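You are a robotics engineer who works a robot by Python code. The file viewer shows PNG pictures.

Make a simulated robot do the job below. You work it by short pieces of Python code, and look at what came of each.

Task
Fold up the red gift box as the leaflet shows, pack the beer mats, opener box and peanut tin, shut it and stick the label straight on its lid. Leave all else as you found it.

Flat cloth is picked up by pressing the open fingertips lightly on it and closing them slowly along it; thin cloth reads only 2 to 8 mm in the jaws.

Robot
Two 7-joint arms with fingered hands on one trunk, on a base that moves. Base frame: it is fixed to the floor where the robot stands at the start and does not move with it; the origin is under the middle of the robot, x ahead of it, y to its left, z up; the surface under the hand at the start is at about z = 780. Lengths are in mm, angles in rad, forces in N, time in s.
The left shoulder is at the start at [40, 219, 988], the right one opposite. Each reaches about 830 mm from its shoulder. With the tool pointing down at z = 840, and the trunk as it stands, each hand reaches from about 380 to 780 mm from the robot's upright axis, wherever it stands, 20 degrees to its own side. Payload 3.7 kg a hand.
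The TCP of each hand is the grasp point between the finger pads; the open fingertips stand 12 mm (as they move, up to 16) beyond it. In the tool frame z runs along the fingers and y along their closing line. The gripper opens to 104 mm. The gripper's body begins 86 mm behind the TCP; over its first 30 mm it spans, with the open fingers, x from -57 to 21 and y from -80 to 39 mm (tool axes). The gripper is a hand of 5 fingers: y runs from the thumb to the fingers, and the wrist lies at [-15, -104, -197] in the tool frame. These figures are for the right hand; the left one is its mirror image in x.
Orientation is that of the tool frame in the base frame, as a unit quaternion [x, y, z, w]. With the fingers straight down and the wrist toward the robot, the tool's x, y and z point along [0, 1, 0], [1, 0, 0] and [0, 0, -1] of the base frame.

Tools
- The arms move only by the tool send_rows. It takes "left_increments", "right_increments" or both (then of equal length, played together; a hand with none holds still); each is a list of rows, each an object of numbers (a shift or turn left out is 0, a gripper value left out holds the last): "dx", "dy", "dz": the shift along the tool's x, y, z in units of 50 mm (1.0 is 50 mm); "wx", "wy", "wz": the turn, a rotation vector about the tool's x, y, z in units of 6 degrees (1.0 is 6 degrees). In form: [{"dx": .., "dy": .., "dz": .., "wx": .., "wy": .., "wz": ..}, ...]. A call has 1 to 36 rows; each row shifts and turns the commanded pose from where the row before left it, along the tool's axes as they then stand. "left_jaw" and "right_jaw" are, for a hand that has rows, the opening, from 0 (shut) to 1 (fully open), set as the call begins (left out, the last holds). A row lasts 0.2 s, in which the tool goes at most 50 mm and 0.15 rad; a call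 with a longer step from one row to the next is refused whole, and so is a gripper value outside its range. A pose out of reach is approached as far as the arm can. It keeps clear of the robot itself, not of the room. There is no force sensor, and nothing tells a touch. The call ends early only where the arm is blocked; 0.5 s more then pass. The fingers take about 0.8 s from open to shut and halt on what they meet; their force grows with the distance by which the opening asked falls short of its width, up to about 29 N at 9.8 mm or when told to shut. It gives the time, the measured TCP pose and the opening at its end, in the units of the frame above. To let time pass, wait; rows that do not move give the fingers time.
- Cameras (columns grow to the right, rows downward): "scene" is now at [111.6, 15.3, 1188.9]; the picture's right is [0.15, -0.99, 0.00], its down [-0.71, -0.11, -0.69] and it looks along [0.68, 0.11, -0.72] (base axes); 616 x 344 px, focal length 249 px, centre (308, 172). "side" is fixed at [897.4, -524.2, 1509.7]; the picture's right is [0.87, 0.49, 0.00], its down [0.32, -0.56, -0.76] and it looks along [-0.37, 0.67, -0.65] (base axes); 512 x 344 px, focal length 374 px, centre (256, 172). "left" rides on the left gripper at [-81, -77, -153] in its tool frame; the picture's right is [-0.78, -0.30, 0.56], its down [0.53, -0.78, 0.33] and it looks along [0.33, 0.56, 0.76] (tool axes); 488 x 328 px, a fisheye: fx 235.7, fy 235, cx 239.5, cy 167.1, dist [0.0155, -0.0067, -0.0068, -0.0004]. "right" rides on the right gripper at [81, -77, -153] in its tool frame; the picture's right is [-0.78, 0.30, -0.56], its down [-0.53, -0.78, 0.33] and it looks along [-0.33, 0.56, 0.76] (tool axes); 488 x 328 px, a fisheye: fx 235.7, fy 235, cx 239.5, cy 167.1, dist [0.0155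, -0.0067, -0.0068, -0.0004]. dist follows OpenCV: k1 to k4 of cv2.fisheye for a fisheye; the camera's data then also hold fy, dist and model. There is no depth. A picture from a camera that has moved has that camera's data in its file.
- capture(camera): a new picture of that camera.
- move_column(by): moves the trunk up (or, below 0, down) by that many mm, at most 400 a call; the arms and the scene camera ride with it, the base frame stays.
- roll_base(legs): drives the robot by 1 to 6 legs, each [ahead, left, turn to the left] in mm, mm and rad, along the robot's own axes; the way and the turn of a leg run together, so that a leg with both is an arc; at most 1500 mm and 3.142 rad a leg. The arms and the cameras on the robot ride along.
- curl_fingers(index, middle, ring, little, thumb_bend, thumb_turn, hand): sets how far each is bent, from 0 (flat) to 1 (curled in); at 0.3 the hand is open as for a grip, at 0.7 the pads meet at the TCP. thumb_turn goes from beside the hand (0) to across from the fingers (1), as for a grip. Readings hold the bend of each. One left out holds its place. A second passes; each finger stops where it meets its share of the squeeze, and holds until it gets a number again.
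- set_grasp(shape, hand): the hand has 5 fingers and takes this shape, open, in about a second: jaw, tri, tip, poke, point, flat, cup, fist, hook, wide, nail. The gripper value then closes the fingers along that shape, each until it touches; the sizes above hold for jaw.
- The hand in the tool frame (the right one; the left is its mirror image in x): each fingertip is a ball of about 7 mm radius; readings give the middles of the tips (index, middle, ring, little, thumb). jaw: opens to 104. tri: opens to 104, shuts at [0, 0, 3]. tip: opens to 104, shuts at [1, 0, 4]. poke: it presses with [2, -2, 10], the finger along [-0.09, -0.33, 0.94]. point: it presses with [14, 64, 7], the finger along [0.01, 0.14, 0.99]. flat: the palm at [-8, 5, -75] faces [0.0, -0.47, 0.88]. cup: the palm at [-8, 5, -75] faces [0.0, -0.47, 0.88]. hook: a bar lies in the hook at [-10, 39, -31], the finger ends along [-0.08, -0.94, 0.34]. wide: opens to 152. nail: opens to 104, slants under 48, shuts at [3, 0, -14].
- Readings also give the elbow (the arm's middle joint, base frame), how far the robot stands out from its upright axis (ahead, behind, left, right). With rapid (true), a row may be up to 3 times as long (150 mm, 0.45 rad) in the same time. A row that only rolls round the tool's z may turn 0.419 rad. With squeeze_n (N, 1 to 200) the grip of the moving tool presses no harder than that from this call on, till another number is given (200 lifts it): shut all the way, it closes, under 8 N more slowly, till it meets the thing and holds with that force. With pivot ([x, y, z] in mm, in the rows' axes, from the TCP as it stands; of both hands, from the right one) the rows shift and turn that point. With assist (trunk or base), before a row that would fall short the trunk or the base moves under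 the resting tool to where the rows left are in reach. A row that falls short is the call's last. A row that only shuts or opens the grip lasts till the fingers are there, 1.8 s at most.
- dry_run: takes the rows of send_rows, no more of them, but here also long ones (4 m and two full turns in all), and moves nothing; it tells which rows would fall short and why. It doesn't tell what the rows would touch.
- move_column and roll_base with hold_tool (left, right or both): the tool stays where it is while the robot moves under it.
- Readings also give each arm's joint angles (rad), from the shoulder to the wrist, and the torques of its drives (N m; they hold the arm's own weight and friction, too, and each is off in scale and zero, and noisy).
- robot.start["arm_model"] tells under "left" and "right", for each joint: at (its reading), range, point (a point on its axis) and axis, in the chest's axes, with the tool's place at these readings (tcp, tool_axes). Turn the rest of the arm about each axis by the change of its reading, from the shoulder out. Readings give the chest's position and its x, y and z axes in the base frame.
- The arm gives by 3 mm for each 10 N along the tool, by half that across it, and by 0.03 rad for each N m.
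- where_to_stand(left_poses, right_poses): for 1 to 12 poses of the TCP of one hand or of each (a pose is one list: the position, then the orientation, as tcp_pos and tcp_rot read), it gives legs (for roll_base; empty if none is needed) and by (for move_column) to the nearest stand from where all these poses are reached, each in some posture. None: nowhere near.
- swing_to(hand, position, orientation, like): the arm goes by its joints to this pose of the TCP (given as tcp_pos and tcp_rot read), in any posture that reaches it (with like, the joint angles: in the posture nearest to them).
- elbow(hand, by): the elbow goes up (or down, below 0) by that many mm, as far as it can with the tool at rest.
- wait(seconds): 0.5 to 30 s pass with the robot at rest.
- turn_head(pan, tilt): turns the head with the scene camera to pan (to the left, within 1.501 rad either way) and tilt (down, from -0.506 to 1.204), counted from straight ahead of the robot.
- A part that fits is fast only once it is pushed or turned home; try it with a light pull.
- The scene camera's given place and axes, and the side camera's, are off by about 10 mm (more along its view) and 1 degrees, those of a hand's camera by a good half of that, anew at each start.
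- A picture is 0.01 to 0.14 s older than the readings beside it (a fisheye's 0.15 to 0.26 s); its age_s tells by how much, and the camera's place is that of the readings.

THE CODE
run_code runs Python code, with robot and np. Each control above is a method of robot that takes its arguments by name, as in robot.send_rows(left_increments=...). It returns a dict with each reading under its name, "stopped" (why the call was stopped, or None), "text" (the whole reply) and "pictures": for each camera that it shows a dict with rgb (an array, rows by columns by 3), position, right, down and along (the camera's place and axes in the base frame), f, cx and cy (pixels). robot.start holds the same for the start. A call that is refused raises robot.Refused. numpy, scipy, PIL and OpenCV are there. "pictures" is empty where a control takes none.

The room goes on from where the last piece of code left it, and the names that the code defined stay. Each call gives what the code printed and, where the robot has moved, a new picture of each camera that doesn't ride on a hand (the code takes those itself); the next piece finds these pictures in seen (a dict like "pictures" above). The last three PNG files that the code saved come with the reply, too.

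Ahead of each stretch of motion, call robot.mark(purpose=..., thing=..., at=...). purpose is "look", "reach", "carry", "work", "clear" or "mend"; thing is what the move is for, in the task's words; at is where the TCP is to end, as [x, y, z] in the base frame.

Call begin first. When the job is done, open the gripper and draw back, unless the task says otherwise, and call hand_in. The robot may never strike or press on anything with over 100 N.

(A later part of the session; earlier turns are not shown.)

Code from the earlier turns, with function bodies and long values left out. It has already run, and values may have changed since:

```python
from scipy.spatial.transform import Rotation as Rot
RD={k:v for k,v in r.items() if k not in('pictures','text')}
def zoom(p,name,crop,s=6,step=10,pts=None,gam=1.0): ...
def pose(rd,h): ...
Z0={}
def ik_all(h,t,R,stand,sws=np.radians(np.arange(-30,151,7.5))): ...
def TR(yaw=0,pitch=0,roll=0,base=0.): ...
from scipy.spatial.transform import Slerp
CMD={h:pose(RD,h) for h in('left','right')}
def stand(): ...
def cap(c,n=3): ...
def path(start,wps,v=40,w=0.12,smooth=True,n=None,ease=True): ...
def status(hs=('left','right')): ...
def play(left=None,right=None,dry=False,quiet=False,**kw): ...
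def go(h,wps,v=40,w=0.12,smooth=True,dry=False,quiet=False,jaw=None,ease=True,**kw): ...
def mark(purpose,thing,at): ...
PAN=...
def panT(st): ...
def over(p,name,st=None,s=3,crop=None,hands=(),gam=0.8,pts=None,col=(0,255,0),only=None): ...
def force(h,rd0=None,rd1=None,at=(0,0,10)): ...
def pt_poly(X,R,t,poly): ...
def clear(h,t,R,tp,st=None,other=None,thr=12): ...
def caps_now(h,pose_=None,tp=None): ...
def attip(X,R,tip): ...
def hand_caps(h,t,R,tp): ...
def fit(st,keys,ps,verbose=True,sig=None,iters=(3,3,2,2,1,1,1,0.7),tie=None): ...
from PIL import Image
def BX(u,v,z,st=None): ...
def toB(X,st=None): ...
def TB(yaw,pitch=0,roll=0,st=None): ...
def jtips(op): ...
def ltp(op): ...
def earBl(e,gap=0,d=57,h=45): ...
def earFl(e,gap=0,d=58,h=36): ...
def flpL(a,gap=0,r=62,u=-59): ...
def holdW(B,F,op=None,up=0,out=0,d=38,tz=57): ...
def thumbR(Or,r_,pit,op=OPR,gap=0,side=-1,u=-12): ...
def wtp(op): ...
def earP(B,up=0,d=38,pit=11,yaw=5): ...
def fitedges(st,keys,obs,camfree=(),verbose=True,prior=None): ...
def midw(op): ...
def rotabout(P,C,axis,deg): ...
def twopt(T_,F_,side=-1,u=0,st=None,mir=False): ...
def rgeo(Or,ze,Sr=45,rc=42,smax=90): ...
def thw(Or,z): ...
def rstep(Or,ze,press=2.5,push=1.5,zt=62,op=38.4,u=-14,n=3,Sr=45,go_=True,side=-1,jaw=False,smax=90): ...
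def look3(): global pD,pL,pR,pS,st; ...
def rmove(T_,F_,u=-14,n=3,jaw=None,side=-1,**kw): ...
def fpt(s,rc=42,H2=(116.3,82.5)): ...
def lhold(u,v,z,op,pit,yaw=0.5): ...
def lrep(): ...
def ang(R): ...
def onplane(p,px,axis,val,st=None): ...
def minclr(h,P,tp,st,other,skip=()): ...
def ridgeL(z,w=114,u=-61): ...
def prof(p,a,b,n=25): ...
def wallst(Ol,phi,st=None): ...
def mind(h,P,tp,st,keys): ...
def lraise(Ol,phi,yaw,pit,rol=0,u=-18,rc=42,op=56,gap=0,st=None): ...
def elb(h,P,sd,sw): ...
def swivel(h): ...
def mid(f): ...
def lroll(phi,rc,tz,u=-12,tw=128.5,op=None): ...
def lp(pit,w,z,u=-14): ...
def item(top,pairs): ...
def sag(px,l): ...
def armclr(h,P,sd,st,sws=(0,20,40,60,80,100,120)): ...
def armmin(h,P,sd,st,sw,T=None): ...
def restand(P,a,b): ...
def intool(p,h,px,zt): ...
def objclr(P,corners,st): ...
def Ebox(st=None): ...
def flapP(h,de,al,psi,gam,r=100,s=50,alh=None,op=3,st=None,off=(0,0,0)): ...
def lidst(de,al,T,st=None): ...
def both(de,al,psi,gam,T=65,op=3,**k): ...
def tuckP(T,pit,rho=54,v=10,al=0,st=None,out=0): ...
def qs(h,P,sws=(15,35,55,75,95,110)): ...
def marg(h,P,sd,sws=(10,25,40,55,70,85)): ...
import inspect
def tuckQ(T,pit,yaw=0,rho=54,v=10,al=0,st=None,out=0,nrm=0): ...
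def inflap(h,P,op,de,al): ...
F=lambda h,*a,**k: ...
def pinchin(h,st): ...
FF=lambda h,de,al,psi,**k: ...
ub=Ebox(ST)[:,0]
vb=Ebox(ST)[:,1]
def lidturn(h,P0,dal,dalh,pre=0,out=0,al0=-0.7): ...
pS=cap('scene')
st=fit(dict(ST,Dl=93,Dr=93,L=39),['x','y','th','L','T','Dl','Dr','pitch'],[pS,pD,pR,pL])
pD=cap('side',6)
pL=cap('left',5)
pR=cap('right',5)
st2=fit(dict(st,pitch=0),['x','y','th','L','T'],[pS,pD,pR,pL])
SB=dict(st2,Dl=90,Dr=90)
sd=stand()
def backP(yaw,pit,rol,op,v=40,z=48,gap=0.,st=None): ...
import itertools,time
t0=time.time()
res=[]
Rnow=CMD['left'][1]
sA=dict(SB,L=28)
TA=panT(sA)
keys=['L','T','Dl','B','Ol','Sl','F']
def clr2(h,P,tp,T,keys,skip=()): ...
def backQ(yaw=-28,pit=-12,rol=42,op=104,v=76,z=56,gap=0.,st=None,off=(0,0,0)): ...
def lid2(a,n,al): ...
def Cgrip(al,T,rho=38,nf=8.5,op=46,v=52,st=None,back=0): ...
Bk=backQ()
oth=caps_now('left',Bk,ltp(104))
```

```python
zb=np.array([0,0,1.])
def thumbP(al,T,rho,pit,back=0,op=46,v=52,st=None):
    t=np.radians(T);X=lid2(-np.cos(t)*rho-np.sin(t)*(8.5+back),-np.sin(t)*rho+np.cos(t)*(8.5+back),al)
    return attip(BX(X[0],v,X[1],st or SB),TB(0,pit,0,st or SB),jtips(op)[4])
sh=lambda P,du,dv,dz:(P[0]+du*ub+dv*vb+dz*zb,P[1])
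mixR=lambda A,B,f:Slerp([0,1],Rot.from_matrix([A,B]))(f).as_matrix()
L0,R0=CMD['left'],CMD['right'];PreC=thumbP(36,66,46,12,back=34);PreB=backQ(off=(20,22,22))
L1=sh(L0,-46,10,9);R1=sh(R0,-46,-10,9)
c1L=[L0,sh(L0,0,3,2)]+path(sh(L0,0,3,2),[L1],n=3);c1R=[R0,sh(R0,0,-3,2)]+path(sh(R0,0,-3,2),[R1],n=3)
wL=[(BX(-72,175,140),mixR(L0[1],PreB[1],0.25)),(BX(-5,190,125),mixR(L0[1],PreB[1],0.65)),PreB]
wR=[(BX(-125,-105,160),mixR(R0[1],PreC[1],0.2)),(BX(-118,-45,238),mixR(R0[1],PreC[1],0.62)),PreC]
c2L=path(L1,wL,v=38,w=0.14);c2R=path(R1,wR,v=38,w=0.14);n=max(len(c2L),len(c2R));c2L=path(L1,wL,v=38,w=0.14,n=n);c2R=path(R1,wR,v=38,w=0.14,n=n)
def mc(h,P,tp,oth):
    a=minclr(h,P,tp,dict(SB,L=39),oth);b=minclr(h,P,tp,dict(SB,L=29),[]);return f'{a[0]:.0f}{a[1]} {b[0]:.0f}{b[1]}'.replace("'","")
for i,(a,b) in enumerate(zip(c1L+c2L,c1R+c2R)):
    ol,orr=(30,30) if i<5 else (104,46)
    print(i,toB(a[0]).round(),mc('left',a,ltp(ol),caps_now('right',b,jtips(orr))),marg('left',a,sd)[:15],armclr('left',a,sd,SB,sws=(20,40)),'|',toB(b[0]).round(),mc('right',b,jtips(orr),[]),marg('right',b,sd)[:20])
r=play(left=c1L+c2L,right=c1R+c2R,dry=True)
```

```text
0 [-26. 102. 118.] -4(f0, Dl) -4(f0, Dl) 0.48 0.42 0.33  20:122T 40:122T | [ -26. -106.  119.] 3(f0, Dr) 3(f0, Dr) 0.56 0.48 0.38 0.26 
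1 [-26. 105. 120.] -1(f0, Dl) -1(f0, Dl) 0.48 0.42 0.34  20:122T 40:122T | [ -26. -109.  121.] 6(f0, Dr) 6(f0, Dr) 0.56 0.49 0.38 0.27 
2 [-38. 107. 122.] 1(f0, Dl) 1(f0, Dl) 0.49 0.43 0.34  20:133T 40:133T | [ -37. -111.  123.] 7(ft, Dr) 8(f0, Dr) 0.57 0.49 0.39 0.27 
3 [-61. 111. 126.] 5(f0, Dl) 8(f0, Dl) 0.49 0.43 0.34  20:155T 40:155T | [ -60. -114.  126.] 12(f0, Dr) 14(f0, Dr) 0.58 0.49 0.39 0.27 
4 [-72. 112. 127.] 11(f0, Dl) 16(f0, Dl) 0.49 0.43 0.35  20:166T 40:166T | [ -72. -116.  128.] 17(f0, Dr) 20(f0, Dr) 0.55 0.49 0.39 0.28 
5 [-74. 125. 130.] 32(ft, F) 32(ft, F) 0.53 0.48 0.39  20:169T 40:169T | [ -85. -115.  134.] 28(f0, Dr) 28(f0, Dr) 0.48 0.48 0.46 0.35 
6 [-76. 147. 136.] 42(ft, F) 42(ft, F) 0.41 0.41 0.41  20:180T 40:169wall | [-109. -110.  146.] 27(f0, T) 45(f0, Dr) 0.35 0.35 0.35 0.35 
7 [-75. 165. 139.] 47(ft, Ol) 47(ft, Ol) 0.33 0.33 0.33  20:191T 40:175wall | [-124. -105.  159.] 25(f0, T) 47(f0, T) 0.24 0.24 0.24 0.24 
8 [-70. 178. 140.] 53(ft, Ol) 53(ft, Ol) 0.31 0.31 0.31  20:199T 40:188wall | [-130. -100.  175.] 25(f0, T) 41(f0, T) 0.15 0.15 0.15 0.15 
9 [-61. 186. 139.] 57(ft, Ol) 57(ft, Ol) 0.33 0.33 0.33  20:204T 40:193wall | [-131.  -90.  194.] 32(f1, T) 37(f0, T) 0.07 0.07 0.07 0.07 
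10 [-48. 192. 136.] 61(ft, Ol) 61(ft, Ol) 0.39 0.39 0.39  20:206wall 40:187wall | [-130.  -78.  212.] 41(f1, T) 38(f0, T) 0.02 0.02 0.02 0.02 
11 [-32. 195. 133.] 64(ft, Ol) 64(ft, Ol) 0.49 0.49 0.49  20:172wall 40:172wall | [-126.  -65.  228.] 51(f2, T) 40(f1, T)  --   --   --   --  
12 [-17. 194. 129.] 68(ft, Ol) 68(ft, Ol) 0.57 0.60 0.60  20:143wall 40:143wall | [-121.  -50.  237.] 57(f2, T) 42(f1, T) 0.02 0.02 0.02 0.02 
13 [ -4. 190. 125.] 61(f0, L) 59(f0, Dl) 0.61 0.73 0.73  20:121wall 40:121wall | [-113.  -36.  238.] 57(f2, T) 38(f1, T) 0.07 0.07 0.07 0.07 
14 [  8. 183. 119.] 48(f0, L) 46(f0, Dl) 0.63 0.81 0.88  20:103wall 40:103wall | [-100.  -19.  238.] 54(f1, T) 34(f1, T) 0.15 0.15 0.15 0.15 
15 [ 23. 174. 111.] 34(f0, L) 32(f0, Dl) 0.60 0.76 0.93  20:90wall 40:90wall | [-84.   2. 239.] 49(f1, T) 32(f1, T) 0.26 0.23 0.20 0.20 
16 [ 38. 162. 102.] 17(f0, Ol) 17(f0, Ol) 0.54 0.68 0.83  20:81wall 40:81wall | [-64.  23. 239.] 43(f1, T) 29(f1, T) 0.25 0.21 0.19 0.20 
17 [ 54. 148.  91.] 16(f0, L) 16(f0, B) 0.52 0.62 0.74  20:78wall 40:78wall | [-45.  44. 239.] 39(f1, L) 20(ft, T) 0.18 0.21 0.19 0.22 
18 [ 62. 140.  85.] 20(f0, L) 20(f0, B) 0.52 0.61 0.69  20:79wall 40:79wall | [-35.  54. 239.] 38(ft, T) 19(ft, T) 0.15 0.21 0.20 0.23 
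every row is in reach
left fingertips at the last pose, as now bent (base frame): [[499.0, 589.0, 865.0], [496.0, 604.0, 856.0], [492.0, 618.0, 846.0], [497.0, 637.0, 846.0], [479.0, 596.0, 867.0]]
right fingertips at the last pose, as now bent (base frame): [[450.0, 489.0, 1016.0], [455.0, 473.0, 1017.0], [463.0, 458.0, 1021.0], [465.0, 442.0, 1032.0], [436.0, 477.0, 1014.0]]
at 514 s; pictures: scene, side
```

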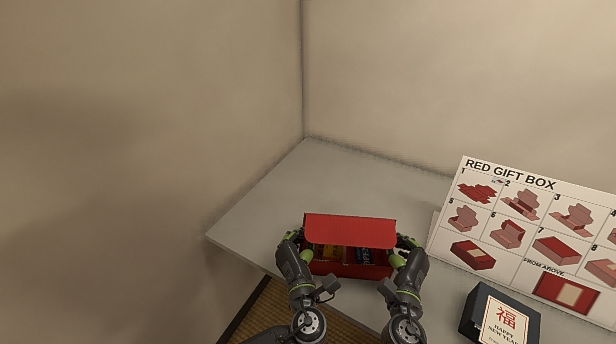

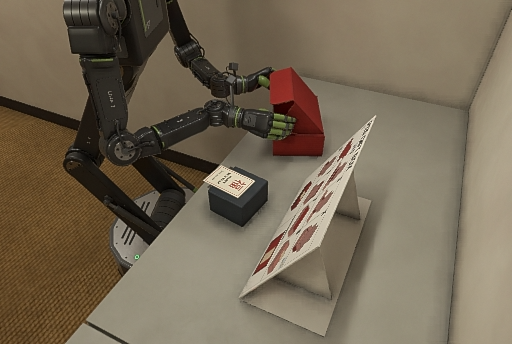

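```python
L1=sh(L0,-44,16,9);R1=sh(R0,-44,-14,9)
c1L=[sh(L0,0,2,1),sh(L0,0,7,3)]+path(sh(L0,0,7,3),[L1],n=2,ease=False);c1R=[sh(R0,0,-1,1),sh(R0,0,-5,3)]+path(sh(R0,0,-5,3),[R1],n=2,ease=False)
PreB=backQ(off=(20,14,22))
wL=[(BX(-66,168,138),mixR(L0[1],PreB[1],0.25)),(BX(-5,178,122),mixR(L0[1],PreB[1],0.65)),PreB]
wR=[(BX(-72,-158,150),mixR(R0[1],PreC[1],0.1)),(BX(-50,-152,222),mixR(R0[1],PreC[1],0.4)),(BX(-38,-70,250),mixR(R0[1],PreC[1],0.75)),PreC]
n=15;c2L=path(L1,wL,v=38,w=0.14,n=n);c2R=path(R1,wR,v=38,w=0.14,n=n)
for i,(a,b) in enumerate(zip(c1L+c2L,c1R+c2R)):
    ol,orr=(40,40) if i<4 else (104,46)
    print(i,toB(a[0]).round(),mc('left',a,ltp(ol),caps_now('right',b,jtips(orr))),armclr('left',a,sd,SB,sws=(40,)),'|',toB(b[0]).round(),mc('right',b,jtips(orr),[]),marg('right',b,sd)[:20],clear('right',*b,jtips(orr),thr=40))
r=play(left=c1L+c2L,right=c1R+c2R,dry=True)
```

```text
0 [-26. 104. 119.] 3(f0, Dl) 3(f0, Dl) 40:122T | [ -26. -107.  120.] 9(f0, Dr) 9(f0, Dr) 0.56 0.49 0.38 0.26  
1 [-26. 109. 121.] 8(f0, Dl) 8(f0, Dl) 40:122T | [ -26. -111.  122.] 11(ft, Dr) 13(f0, Dr) 0.56 0.50 0.39 0.27  
2 [-48. 114. 124.] 12(f0, Dl) 12(f0, Dl) 40:143T | [ -48. -116.  125.] 10(ft, Dr) 17(f0, Dr) 0.59 0.50 0.39 0.27  
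3 [-70. 118. 127.] 19(f0, Dl) 21(f0, Dl) 40:164T | [ -70. -120.  128.] 22(ft, Dr) 25(f0, Dr) 0.55 0.49 0.39 0.28  
4 [-71. 128. 130.] 30(ft, F) 30(ft, F) 40:167T | [ -71. -134.  133.] 22(ft, Dr) 35(ft, Sr) 0.50 0.50 0.46 0.33  
5 [-71. 144. 134.] 37(ft, F) 37(ft, F) 40:171wall | [ -73. -157.  148.] 33(ft, Dr) 43(ft, Dr) 0.41 0.41 0.41 0.41  
6 [-70. 158. 137.] 41(ft, Ol) 41(ft, Ol) 40:173wall | [ -66. -160.  167.] 34(ft, T) 40(ft, Dr) 0.34 0.34 0.34 0.34  
7 [-66. 168. 138.] 45(ft, Ol) 45(ft, Ol) 40:182wall | [ -60. -159.  190.] 27(ft, T) 42(ft, T) 0.27 0.27 0.27 0.27  
8 [-60. 175. 137.] 48(ft, Ol) 48(ft, Ol) 40:188wall | [ -54. -156.  210.] 29(ft, T) 32(ft, T) 0.22 0.22 0.22 0.22  
9 [-49. 180. 135.] 50(ft, Ol) 50(ft, Ol) 40:187wall | [ -50. -151.  224.] 33(ft, T) 28(ft, T) 0.20 0.20 0.20 0.20  
10 [-37. 183. 132.] 52(ft, Ol) 52(ft, Ol) 40:179wall | [ -46. -139.  233.] 34(ft, T) 23(ft, T) 0.19 0.19 0.19 0.19  
11 [-24. 183. 129.] 55(ft, Ol) 55(ft, Ol) 40:167wall | [ -44. -121.  241.] 36(ft, T) 19(ft, T) 0.20 0.20 0.20 0.20  
12 [-12. 181. 124.] 56(f0, L) 54(f0, Dl) 40:144wall | [-41. -98. 247.] 42(ft, T) 22(ft, T) 0.23 0.23 0.23 0.23  
13 [ -1. 176. 120.] 45(f0, Dl) 43(f0, Dl) 40:126wall | [-38. -75. 250.] 45(ft, T) 26(ft, T) 0.27 0.27 0.27 0.27  
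14 [ 11. 169. 114.] 33(f0, L) 31(f0, Dl) 40:110wall | [-36. -47. 250.] 45(ft, T) 27(ft, T) 0.33 0.33 0.33 0.33  
15 [ 25. 161. 107.] 22(f1, Ol) 19(f0, Dl) 40:98wall | [-35. -18. 249.] 45(ft, T) 26(ft, T) 0.30 0.29 0.28 0.32  
16 [ 40. 151.  99.] 11(f1, Ol) 11(f1, Ol) 40:90wall | [-35.  11. 246.] 43(ft, T) 25(ft, T) 0.24 0.24 0.24 0.27  
17 [ 55. 138.  90.] 16(f0, L) 16(f0, B) 40:86wall | [-35.  40. 242.] 41(ft, T) 21(ft, T) 0.18 0.22 0.21 0.24  
18 [ 62. 132.  85.] 20(f0, L) 20(f0, B) 40:86wall | [-35.  54. 239.] 38(ft, T) 19(ft, T) 0.15 0.21 0.20 0.23  
every row is in reach
left fingertips at the last pose, as now bent (base frame): [[503.0, 582.0, 865.0], [499.0, 597.0, 856.0], [496.0, 611.0, 846.0], [501.0, 629.0, 846.0], [482.0, 589.0, 867.0]]
right fingertips at the last pose, as now bent (base frame): [[450.0, 489.0, 1016.0], [455.0, 472.0, 1017.0], [463.0, 458.0, 1021.0], [466.0, 442.0, 1032.0], [436.0, 477.0, 1014.0]]
at 514 s; pictures: scene, side
```

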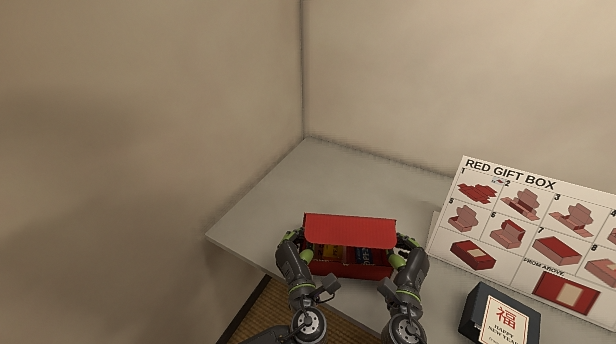

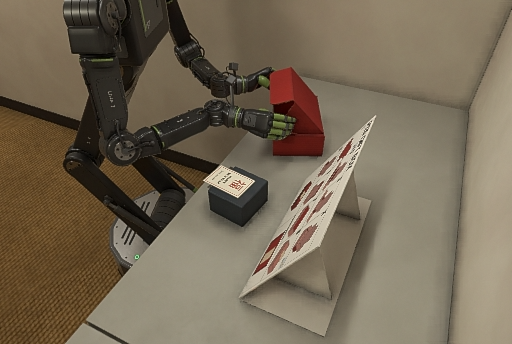

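```python
mark('clear','dust flaps of the lid',L1[0])
r=play(left=[L0]+c1L,right=[R0]+c1R,left_jaw=40/104,right_jaw=40/152)
pS=cap('scene');pD=cap('side');pL=cap('left');pR=cap('right')
st=fit(dict(SB,L=35),['x','y','th','L','T','Dl','Dr'],[pS,pD,pR,pL])
a=over(pS,None,st,s=3,crop=(240,100,460,310));b=over(pD,None,st,s=4,crop=(230,10,390,168))
Image.fromarray(np.hstack([a,b[:a.shape[0]]])).save('a.png')
zoom(pL,'b.png',(0,0,488,328),2,0,gam=0.7);zoom(pR,'c.png',(0,0,488,328),2,0,gam=0.7)
```

```text
left [381.1 517.6 909.1] err [-1.2  0.2  0.9] [ 0.1 -0.4 -0.2] w 39.4 elbow [-47.6, 565.4, 923.6] q [0.059, 0.358, -0.993, 1.915, -1.257, -1.396, 2.58] tau [4.92, -0.12, 1.38, 5.64, -1.24, 0.08, -0.05]
right [495.2 308.3 909.4] err [-0.2  0.9 -0.4] [-0.  -0.4 -0.2] w 41.0 elbow [181.1, -51.3, 930.0] q [-0.061, 0.436, -0.731, 1.963, -1.203, -0.97, 2.546] tau [5.38, 0.66, 3.43, 6.19, -1.05, 0.03, 0.1]
t 517.1 wallgap 283 chest [15.2, 247.1, 1225.2]
{'x': 504.0, 'y': 450.6, 'th': 27.6, 'L': 21.9, 'T': 67.8, 'Dl': 82.3, 'Dr': 81.8}
at 517 s; pictures: scene, side, a.png, b.png, c.png
```

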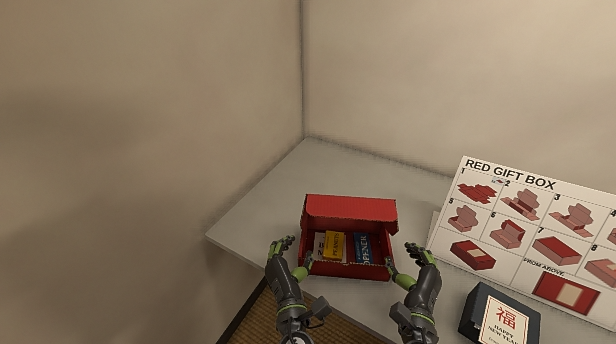

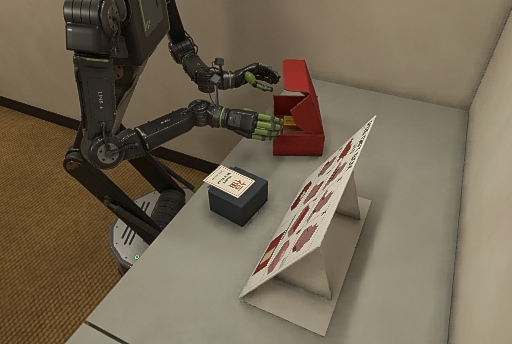

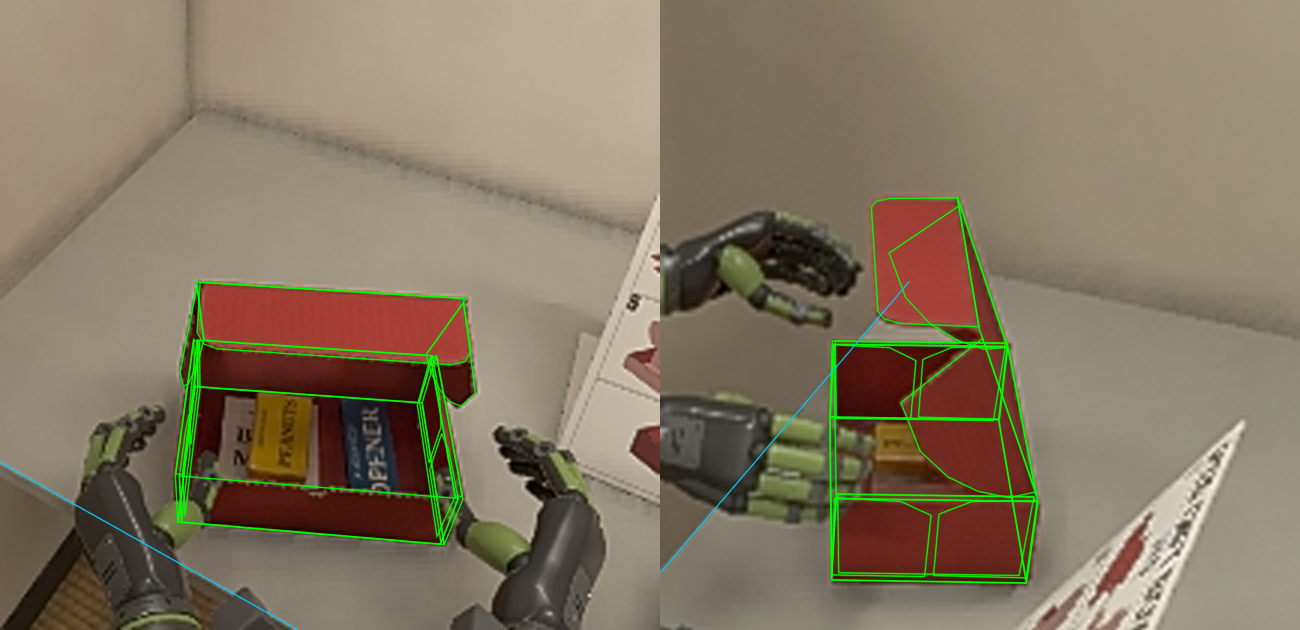

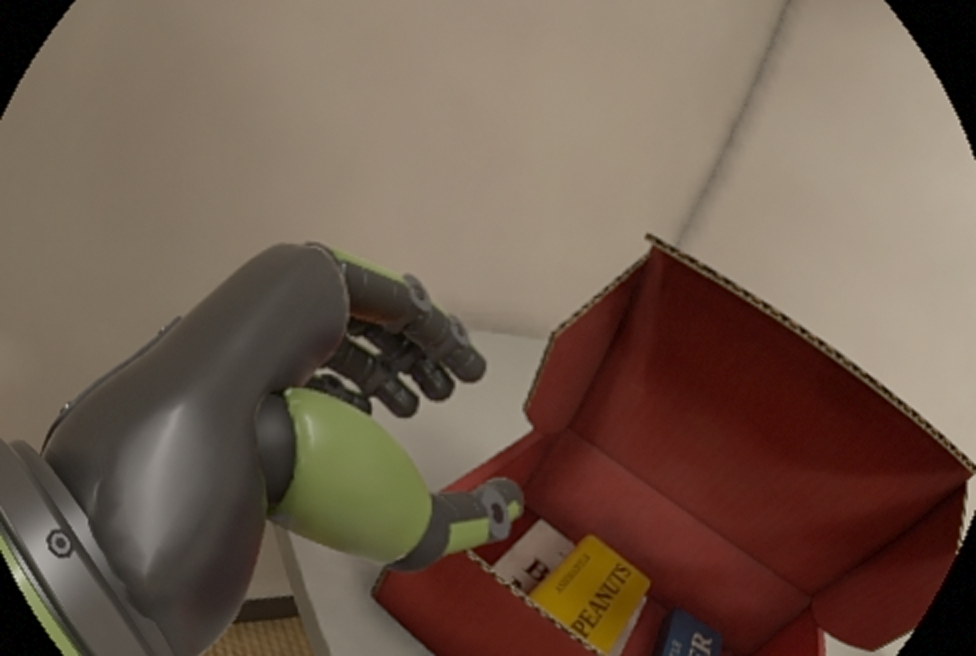

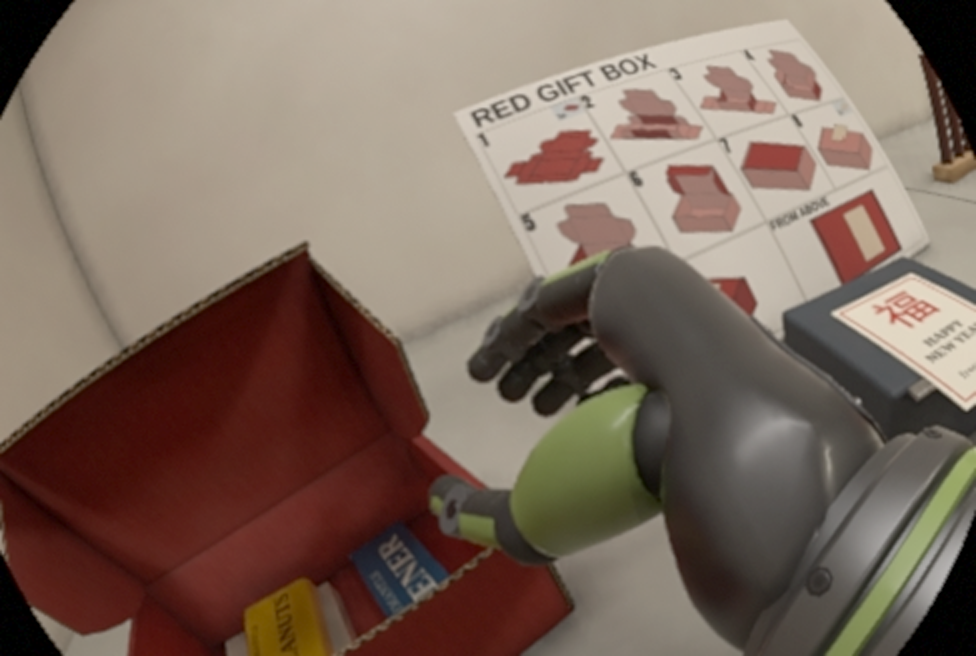

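```python
SB=dict(st);ST=dict(st);ub=Ebox(ST)[:,0];vb=Ebox(ST)[:,1]
L1,R1=CMD['left'],CMD['right'];PreC=thumbP(22,67,46,12,back=24);PreB=backQ(off=(20,14,20))
wL=[(BX(-64,168,136),mixR(L1[1],PreB[1],0.25)),(BX(-3,183,118),mixR(L1[1],PreB[1],0.65)),PreB]
wR=[(BX(-62,-160,155),mixR(R1[1],PreC[1],0.12)),(BX(-30,-162,232),mixR(R1[1],PreC[1],0.42)),(BX(-8,-75,264),mixR(R1[1],PreC[1],0.78)),PreC]
n=15;c2L=path(L1,wL,v=38,w=0.14,n=n);c2R=path(R1,wR,v=38,w=0.14,n=n)
def mc(h,P,tp,oth,s=None):
    a=minclr(h,P,tp,s or SB,oth);return f'{a[0]:.0f}{a[1]}'.replace("'","")
for i,(a,b) in enumerate(zip(c2L,c2R)):
    ol,orr=(104,46)
    print(i,toB(a[0]).round(),mc('left',a,ltp(ol),caps_now('right',b,jtips(orr))),armclr('left',a,sd,SB,sws=(40,)),'|',toB(b[0]).round(),mc('right',b,jtips(orr),[]),marg('right',b,sd)[:20],clear('right',*b,jtips(orr),thr=40))
Bk=backQ();print(clear('left',*Bk,ltp(104),SB,thr=20))
r=play(left=c2L,right=c2R,dry=True)
```

```text
0 [-76. 125. 130.] 32(ft, F) 40:181wall | [ -71. -136.  135.] 35(f0, Dr) 0.51 0.51 0.48 0.35  
1 [-73. 142. 133.] 37(ft, F) 40:172wall | [ -64. -158.  152.] 44(ft, Dr) 0.43 0.43 0.43 0.43  
2 [-69. 157. 135.] 39(ft, Ol) 40:175wall | [ -53. -164.  173.] 34(ft, Dr) 0.36 0.36 0.36 0.36  
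3 [-64. 168. 136.] 41(ft, Ol) 40:183wall | [ -43. -166.  197.] 34(ft, Dr) 0.31 0.31 0.31 0.31  
4 [-57. 176. 135.] 46(ft, Ol) 40:188wall | [ -34. -165.  220.] 38(ft, T) 0.28 0.28 0.28 0.28  
5 [-47. 182. 133.] 49(ft, Ol) 40:186wall | [ -29. -161.  234.] 34(ft, T) 0.26 0.26 0.26 0.26  
6 [-35. 186. 129.] 53(ft, Ol) 40:177wall | [ -25. -148.  245.] 26(ft, T) 0.27 0.27 0.27 0.27  
7 [-22. 187. 125.] 58(ft, Ol) 40:157wall | [ -20. -129.  254.] 18(ft, T) 0.29 0.29 0.29 0.29  
8 [-10. 186. 121.] 60(f0, Dl) 40:133wall | [ -14. -104.  261.] 21(ft, T) 0.34 0.34 0.34 0.34  
9 [  1. 181. 116.] 49(f0, Dl) 40:114wall | [ -9. -80. 264.] 25(ft, T) 0.40 0.40 0.40 0.40  
10 [ 13. 174. 110.] 36(f0, Dl) 40:99wall | [ -4. -51. 264.] 26(ft, T) 0.34 0.36 0.38 0.42  
11 [ 26. 164. 104.] 23(f0, Dl) 40:88wall | [ -0. -22. 264.] 26(ft, T) 0.27 0.32 0.33 0.38  
12 [ 40. 152.  96.] 12(f0, Ol) 40:82wall | [  2.   8. 262.] 26(ft, T) 0.21 0.29 0.30 0.34  
13 [ 54. 138.  88.] 15(f0, L) 40:82wall | [  4.  37. 260.] 24(ft, T) 0.14 0.28 0.28 0.32  
14 [ 62. 130.  83.] 19(f0, B) 40:83wall | [  5.  52. 258.] 23(ft, T) 0.11 0.26 0.28 0.32  
f0/B:0 f1/B:6 f0/L:8 f2/B:14 p0/L:16 p0/B:16 p0/Dl:19
every row is in reach
left fingertips at the last pose, as now bent (base frame): [[524.0, 583.0, 861.0], [525.0, 596.0, 850.0], [526.0, 611.0, 841.0], [531.0, 630.0, 841.0], [471.0, 597.0, 866.0]]
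right fingertips at the last pose, as now bent (base frame): [[505.0, 519.0, 1040.0], [513.0, 504.0, 1040.0], [520.0, 489.0, 1044.0], [526.0, 476.0, 1056.0], [460.0, 489.0, 1029.0]]
at 517 s; pictures: scene, side
```

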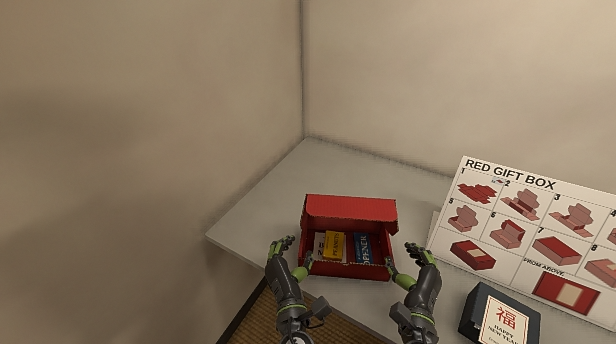

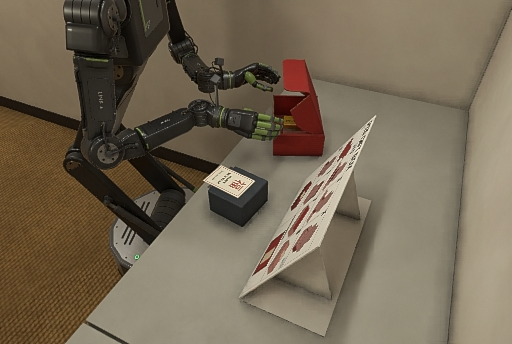

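```python
PreB=backQ(off=(20,18,18))
wL=[(BX(-64,168,136),mixR(L1[1],PreB[1],0.25)),(BX(3,185,116),mixR(L1[1],PreB[1],0.65)),PreB]
c2L=path(L1,wL,v=38,w=0.14,n=n);print(min(minclr('left',a,ltp(104),SB,[])[0] for a in c2L))
mark('reach','front tuck of the lid',PreC[0])
r=play(left=c2L,right=c2R,left_jaw=1.0,right_jaw=46/152)
print(swivel('left'),swivel('right'),RD['right_fingertips'],RD['left_fingertips'])
pS=cap('scene');pD=cap('side');pL=cap('left');pR=cap('right')
st=fit(dict(SB),['x','y','th','L','T'],[pS,pD,pR,pL]);st_=fit(dict(SB),['x','y','th','L','T'],[pR,pL])
a=over(pS,None,st,s=3,crop=(240,100,460,310));b=over(pD,None,st,s=4,crop=(230,10,390,168))
Image.fromarray(np.hstack([a,b[:a.shape[0]]])).save('a.png')
over(pL,'b.png',st,s=2,gam=0.7);over(pR,'c.png',st,s=2,gam=0.7)
```

```text
12.878835683864747
left [496.1 596.6 859.6] err [-0.2 -1.3 -2.5] [-0.1  0.1 -0.1] w 98.0 elbow [198.5, 675.4, 1169.6] q [1.428, 0.384, -2.346, 0.686, 0.094, 0.934, 2.417] tau [17.41, 1.13, 2.86, -2.88, 0.52, 0.19, -0.07]
right [ 483.7  502.2 1038.7] err [ 0.2  2.3 -0.4] [-0.  -0.2 -0.2] w 45.8 elbow [407.3, 155.8, 1088.3] q [1.098, 0.103, -1.091, 1.744, 0.288, -1.705, 1.077] tau [14.58, -2.34, 6.51, 3.06, -0.81, 0.42, 0.14]
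t 521.3 wallgap 188 chest [18.4, 250.0, 1224.2]
144 57 [[6.5, 29.8, 3.7], [-11.0, 29.6, 4.1], [-27.5, 30.6, 0.8], [-41.6, 31.7, -11.9], [0.2, -30.8, 2.5]] [[-5.6, 58.9, 4.0], [11.0, 59.4, 4.1], [27.6, 58.6, -0.5], [43.1, 55.0, -18.3], [0.1, -59.7, -0.6]]
{'x': 502.8, 'y': 448.6, 'th': 27.6, 'L': 21.5, 'T': 64.2}
{'x': 502.3, 'y': 448.6, 'th': 27.5, 'L': 21.3, 'T': 64.1}
at 521 s; pictures: scene, side, a.png, b.png, c.png
```

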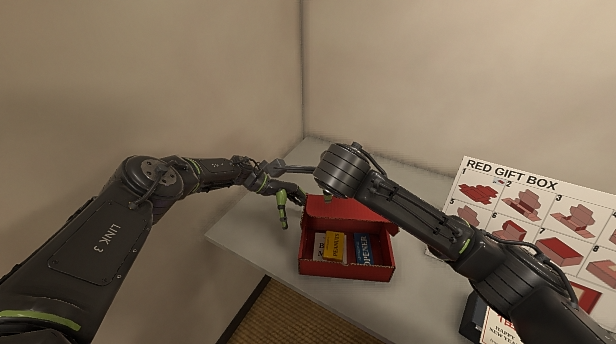

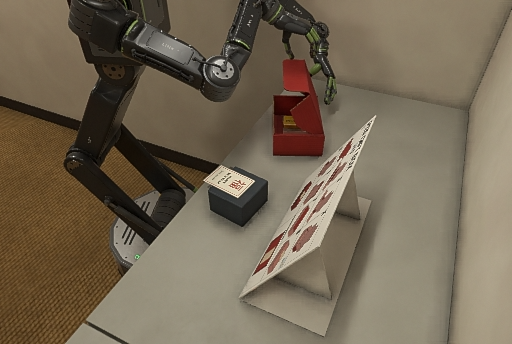

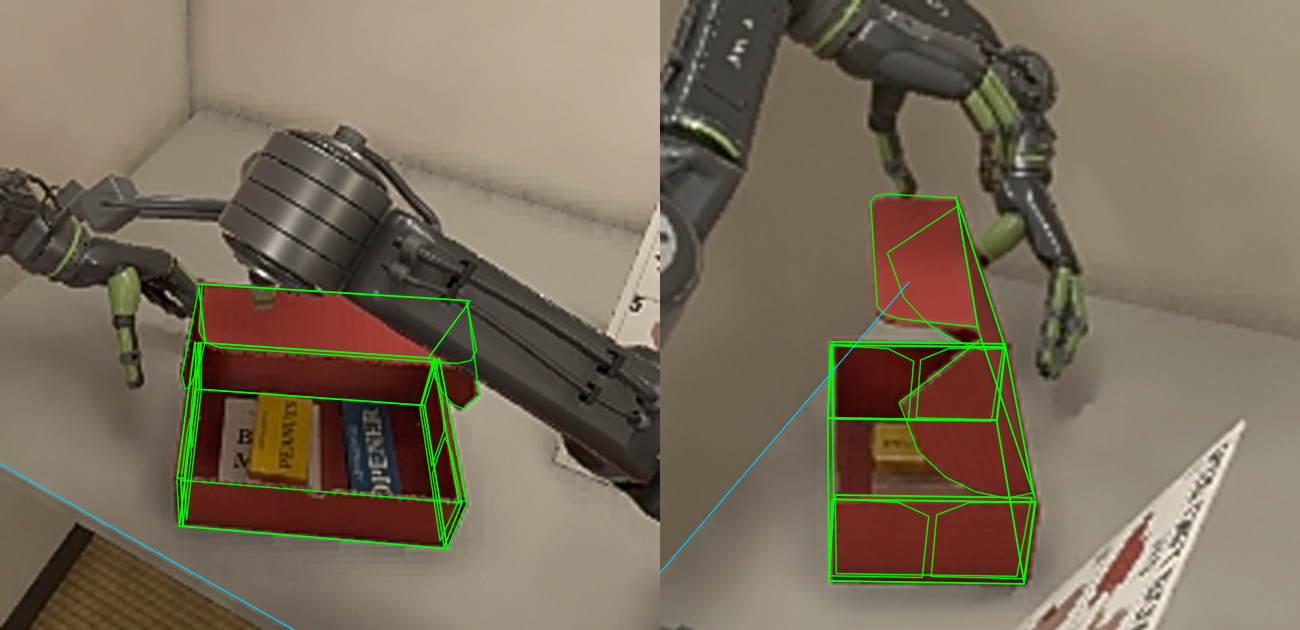

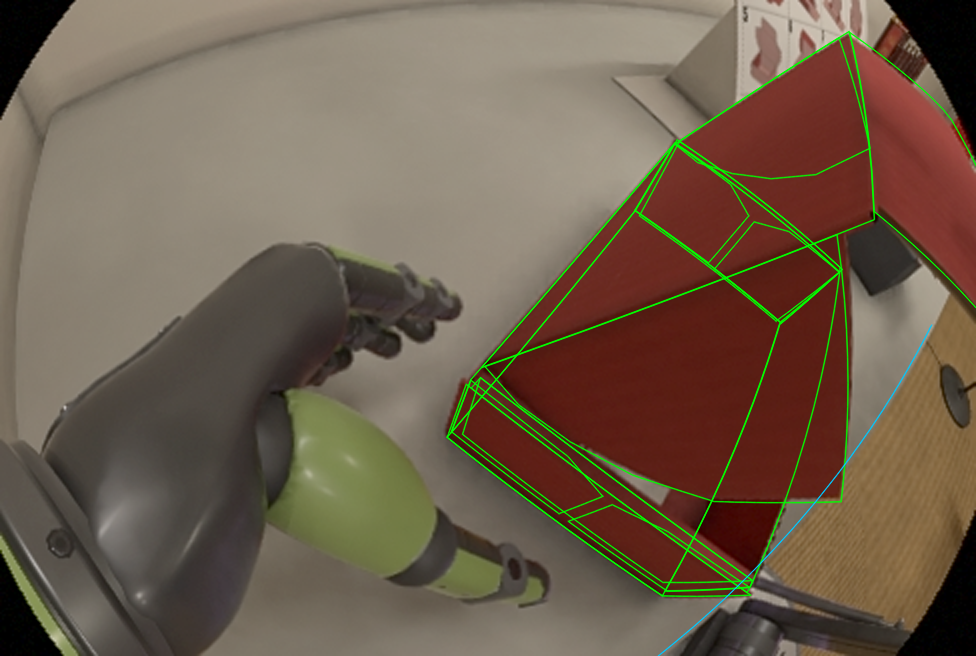

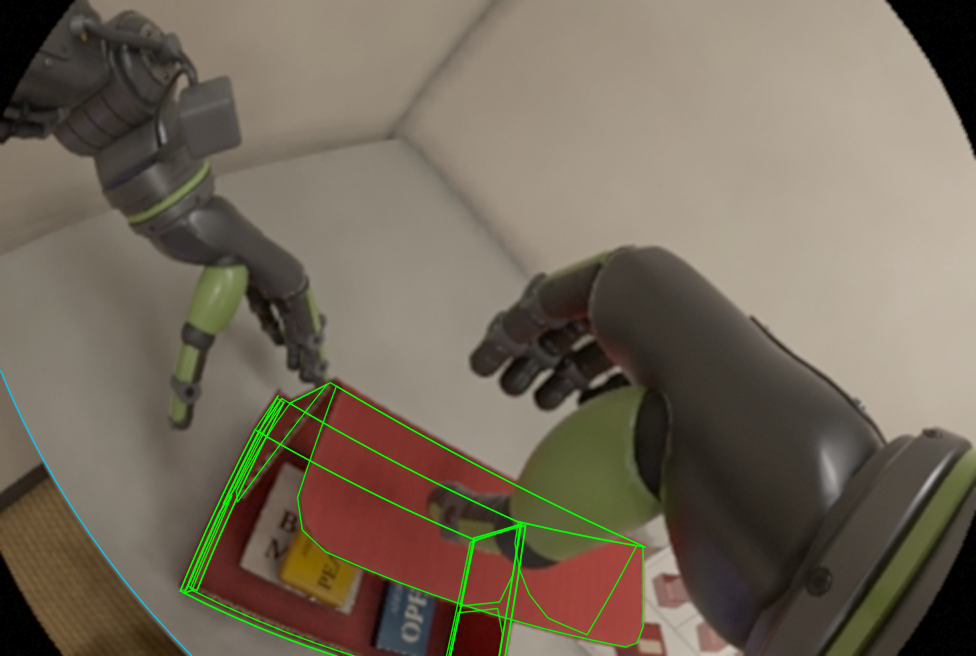

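```python
SB=dict(st,T=65.5);ST=dict(SB);ub=Ebox(ST)[:,0];vb=Ebox(ST)[:,1]
Bk=backQ(gap=0.0,z=58)
C0=thumbP(21.5,65.5,46,12,back=2)
wpC=[thumbP(26,82,44,11),thumbP(34,97,42,10),thumbP(43,107,40,10),Cgrip(50,113,nf=9)[0],Cgrip(55,114,nf=8.5)[0]]
oth=caps_now('left',Bk,ltp(104))
for P,(al,T) in zip([C0]+wpC,[(21.5,65.5),(26,82),(34,97),(43,107),(50,113),(55,114)]):
    print(al,T,toB(P[0]).round(),clear('right',*P,jtips(46),dict(SB,L=al,T=T),oth,thr=25),'|',marg('right',P,sd)[:30],'| L',clear('left',*Bk,ltp(104),dict(SB,L=al,T=T,Dl=88),thr=14))
```

```text
21.5 65.5 [  6.  52. 238.] ft/T:1 f1/T:20 f1/L:20 f0/T:20 f0/L:20 f2/T:23 f2/L:23 | 0.13 0.28 0.31 0.35 0.42 0.52  | L f0/B:0 f1/B:6 f0/L:7
26 82 [ -4.  52. 214.] ft/T:-1 f1/L:8 f0/L:8 f1/T:8 f0/T:8 f2/T:10 f2/L:10 | 0.16 0.31 0.33 0.36 0.43 0.53  | L f0/B:0 f1/B:6 f0/L:7
34 97 [-15.  52. 188.] ft/T:-1 f1/L:4 f0/L:4 f2/L:7 f3/L:12 f3/T:13 f2/T:16 | 0.18 0.33 0.36 0.38 0.45 0.54  | L f0/B:0 f1/B:6 f0/L:7
43 107 [-23.  52. 164.] ft/T:-1 f1/L:1 f0/L:2 f2/L:4 f3/L:12 f3/T:22 | 0.21 0.35 0.39 0.41 0.47 0.55  | L f0/B:0 f1/B:6 f0/L:7
50 113 [-28.  52. 148.] ft/T:-1 f1/L:1 f0/L:1 f2/L:4 f3/L:13 ft/L:23 pt/T:24 | 0.24 0.38 0.44 0.44 0.48 0.55  | L f0/B:0 f1/B:6 f0/L:7
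55 114 [-33.  52. 138.] ft/T:-1 f1/L:0 f0/L:0 f2/L:3 f3/L:13 ft/L:23 pt/T:23 | 0.27 0.41 0.49 0.47 0.49 0.53  | L f0/B:0 f1/B:6 f0/L:7
at 521 s; pictures: none, as the robot has not moved
```

```python
mark('reach','front tuck of the lid',C0[0])
r=play(left=path(CMD['left'],[backQ(gap=7,z=60,v=78),Bk],n=4),right=path(CMD['right'],[C0],n=4),quiet=True)
mark('work','front tuck of the lid',wpC[-1][0])
r=go('right',wpC,v=11,w=0.1)
status(['left'])
pS=cap('scene');pD=cap('side');pL=cap('left');pR=cap('right')
s0=dict(SB,L=54,T=108,Dl=88,Dr=88)
st=fit(s0,['x','y','th','L','T'],[pS,pD,pR,pL]);st_=fit(s0,['x','y','th','L','T'],[pR,pL])
a=over(pS,None,st,s=3,crop=(240,100,460,310));b=over(pD,None,st,s=4,crop=(230,10,390,168))
Image.fromarray(np.hstack([a,b[:a.shape[0]]])).save('a.png')
over(pL,'b.png',st,s=2,gam=0.7);over(pR,'c.png',st,s=2,gam=0.7);print(force('right'),force('left'))
```

```text
right [447.6 482.1 921. ] err [-1.6  2.1  1.9] [ 0.  -0.4 -0.1] w 48.2 elbow [378.1, 116.2, 1022.7] q [0.864, 0.199, -1.293, 1.827, 0.007, -1.557, 1.25] tau [10.34, -1.12, 4.97, 2.09, -0.32, -0.04, 0.17]
t 525.0 wallgap 177 chest [16.9, 250.1, 1223.3]
left [486.4 570.8 846.5] err [0.7 0.2 0.3] [ 0.1  0.  -0.2] w 98.0 elbow [187.7, 685.6, 1162.9] q [1.4, 0.442, -2.208, 0.838, -0.075, 0.808, 2.478] tau [16.01, 0.6, 3.63, -1.8, 0.43, 0.12, -0.03]
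t 525.0 wallgap 177 chest [16.9, 250.1, 1223.3]
{'x': 493.4, 'y': 447.6, 'th': 28.3, 'L': 47.8, 'T': 120.2}
{'x': 493.2, 'y': 447.7, 'th': 28.2, 'L': 47.6, 'T': 120.0}
[-2.9 -1.3  7.5] [ 0.2 -0.   0.6]
at 525 s; pictures: scene, side, a.png, b.png, c.png
```

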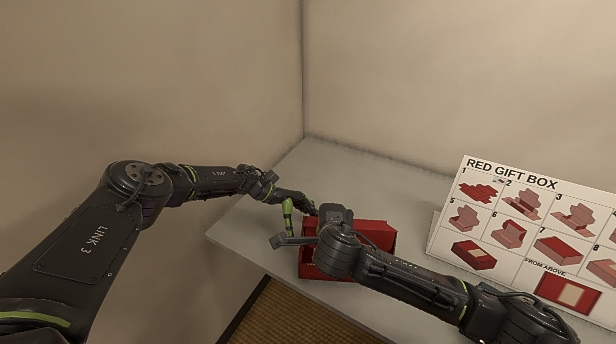

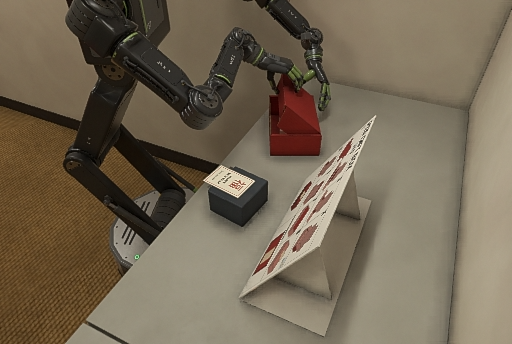

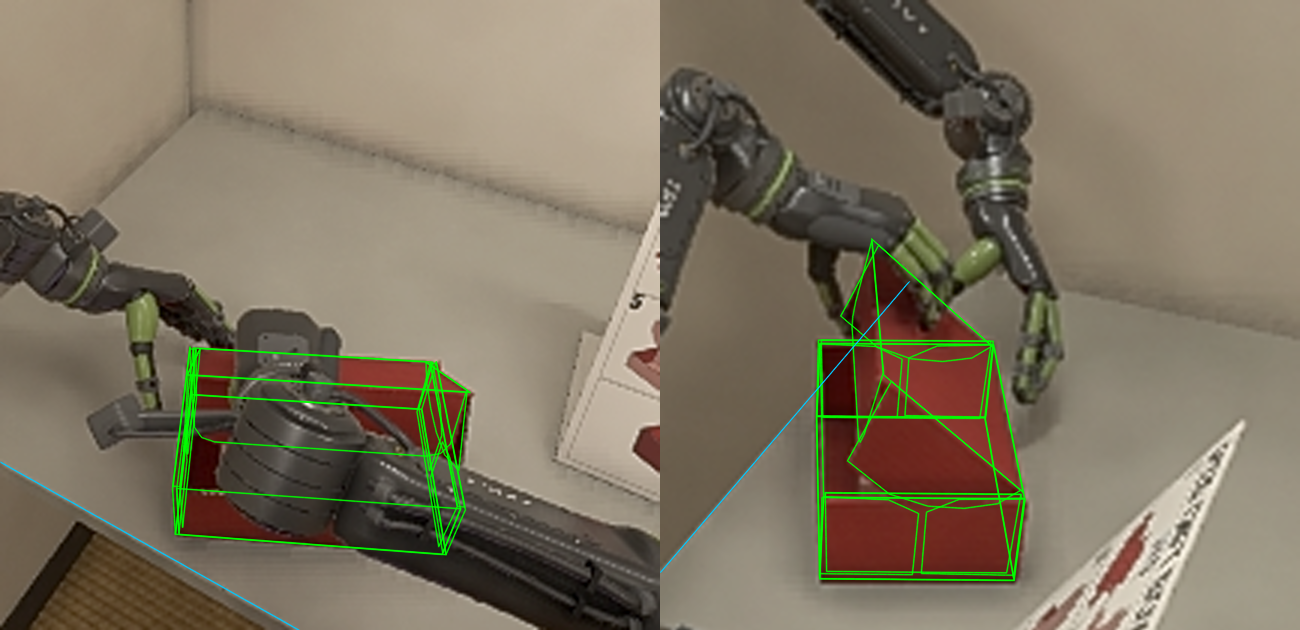

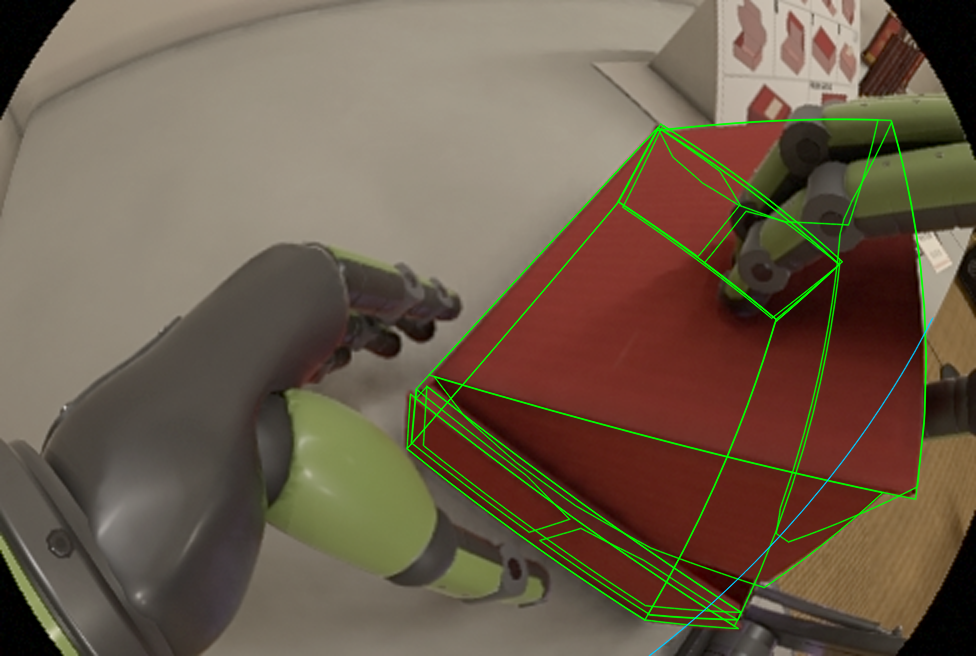

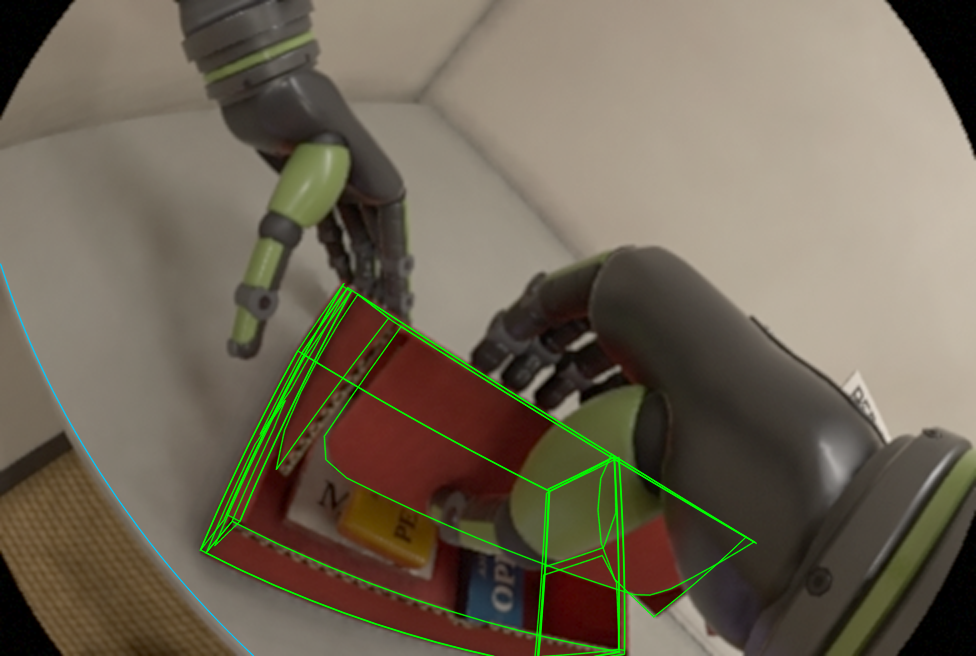

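```python
SB=dict(st);ST=dict(st);ub=Ebox(ST)[:,0];vb=Ebox(ST)[:,1]
def contacts(h='right',st=None):
    st=st or ST;t,R=pose(RD,h);X=t+np.array(RD[h+'_fingertips'])@R.T;T_=panT(st)
    A=(X-T_['L'][1])@T_['L'][0];B=(X[4]-T_['T'][1])@T_['T'][0]
    print('fingers a,v,n',np.stack([303-A[:,0],A[:,1],-A[:,2]],1).round(1).tolist(),'thumb rho,v,n',np.round([B[0]-303,B[1],-B[2]],1),'box',[toB(x,st).round(1).tolist() for x in X[[0,4]]])
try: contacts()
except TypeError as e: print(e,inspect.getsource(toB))
print(RD['right_fingertips']);print([toB(pose(RD,'left')[0]+pose(RD,'left')[1]@np.array(q)).round(1).tolist() for q in RD['left_fingertips']])
pR=cap('right',5);zoom(pR,'a.png',(90,130,390,328),4,0,gam=0.6);zoom(cap('side',5),'b.png',(255,55,345,165),9,0,gam=0.6)
```

```text
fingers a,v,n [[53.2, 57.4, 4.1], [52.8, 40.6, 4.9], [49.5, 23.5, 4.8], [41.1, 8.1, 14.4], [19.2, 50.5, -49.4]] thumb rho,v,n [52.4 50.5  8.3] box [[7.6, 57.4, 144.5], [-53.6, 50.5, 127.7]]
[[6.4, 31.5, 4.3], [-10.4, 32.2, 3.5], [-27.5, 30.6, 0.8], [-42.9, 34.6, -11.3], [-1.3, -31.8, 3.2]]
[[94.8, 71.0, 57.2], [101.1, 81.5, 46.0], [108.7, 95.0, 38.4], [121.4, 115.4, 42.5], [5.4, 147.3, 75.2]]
at 525 s; pictures: a.png, b.png
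```

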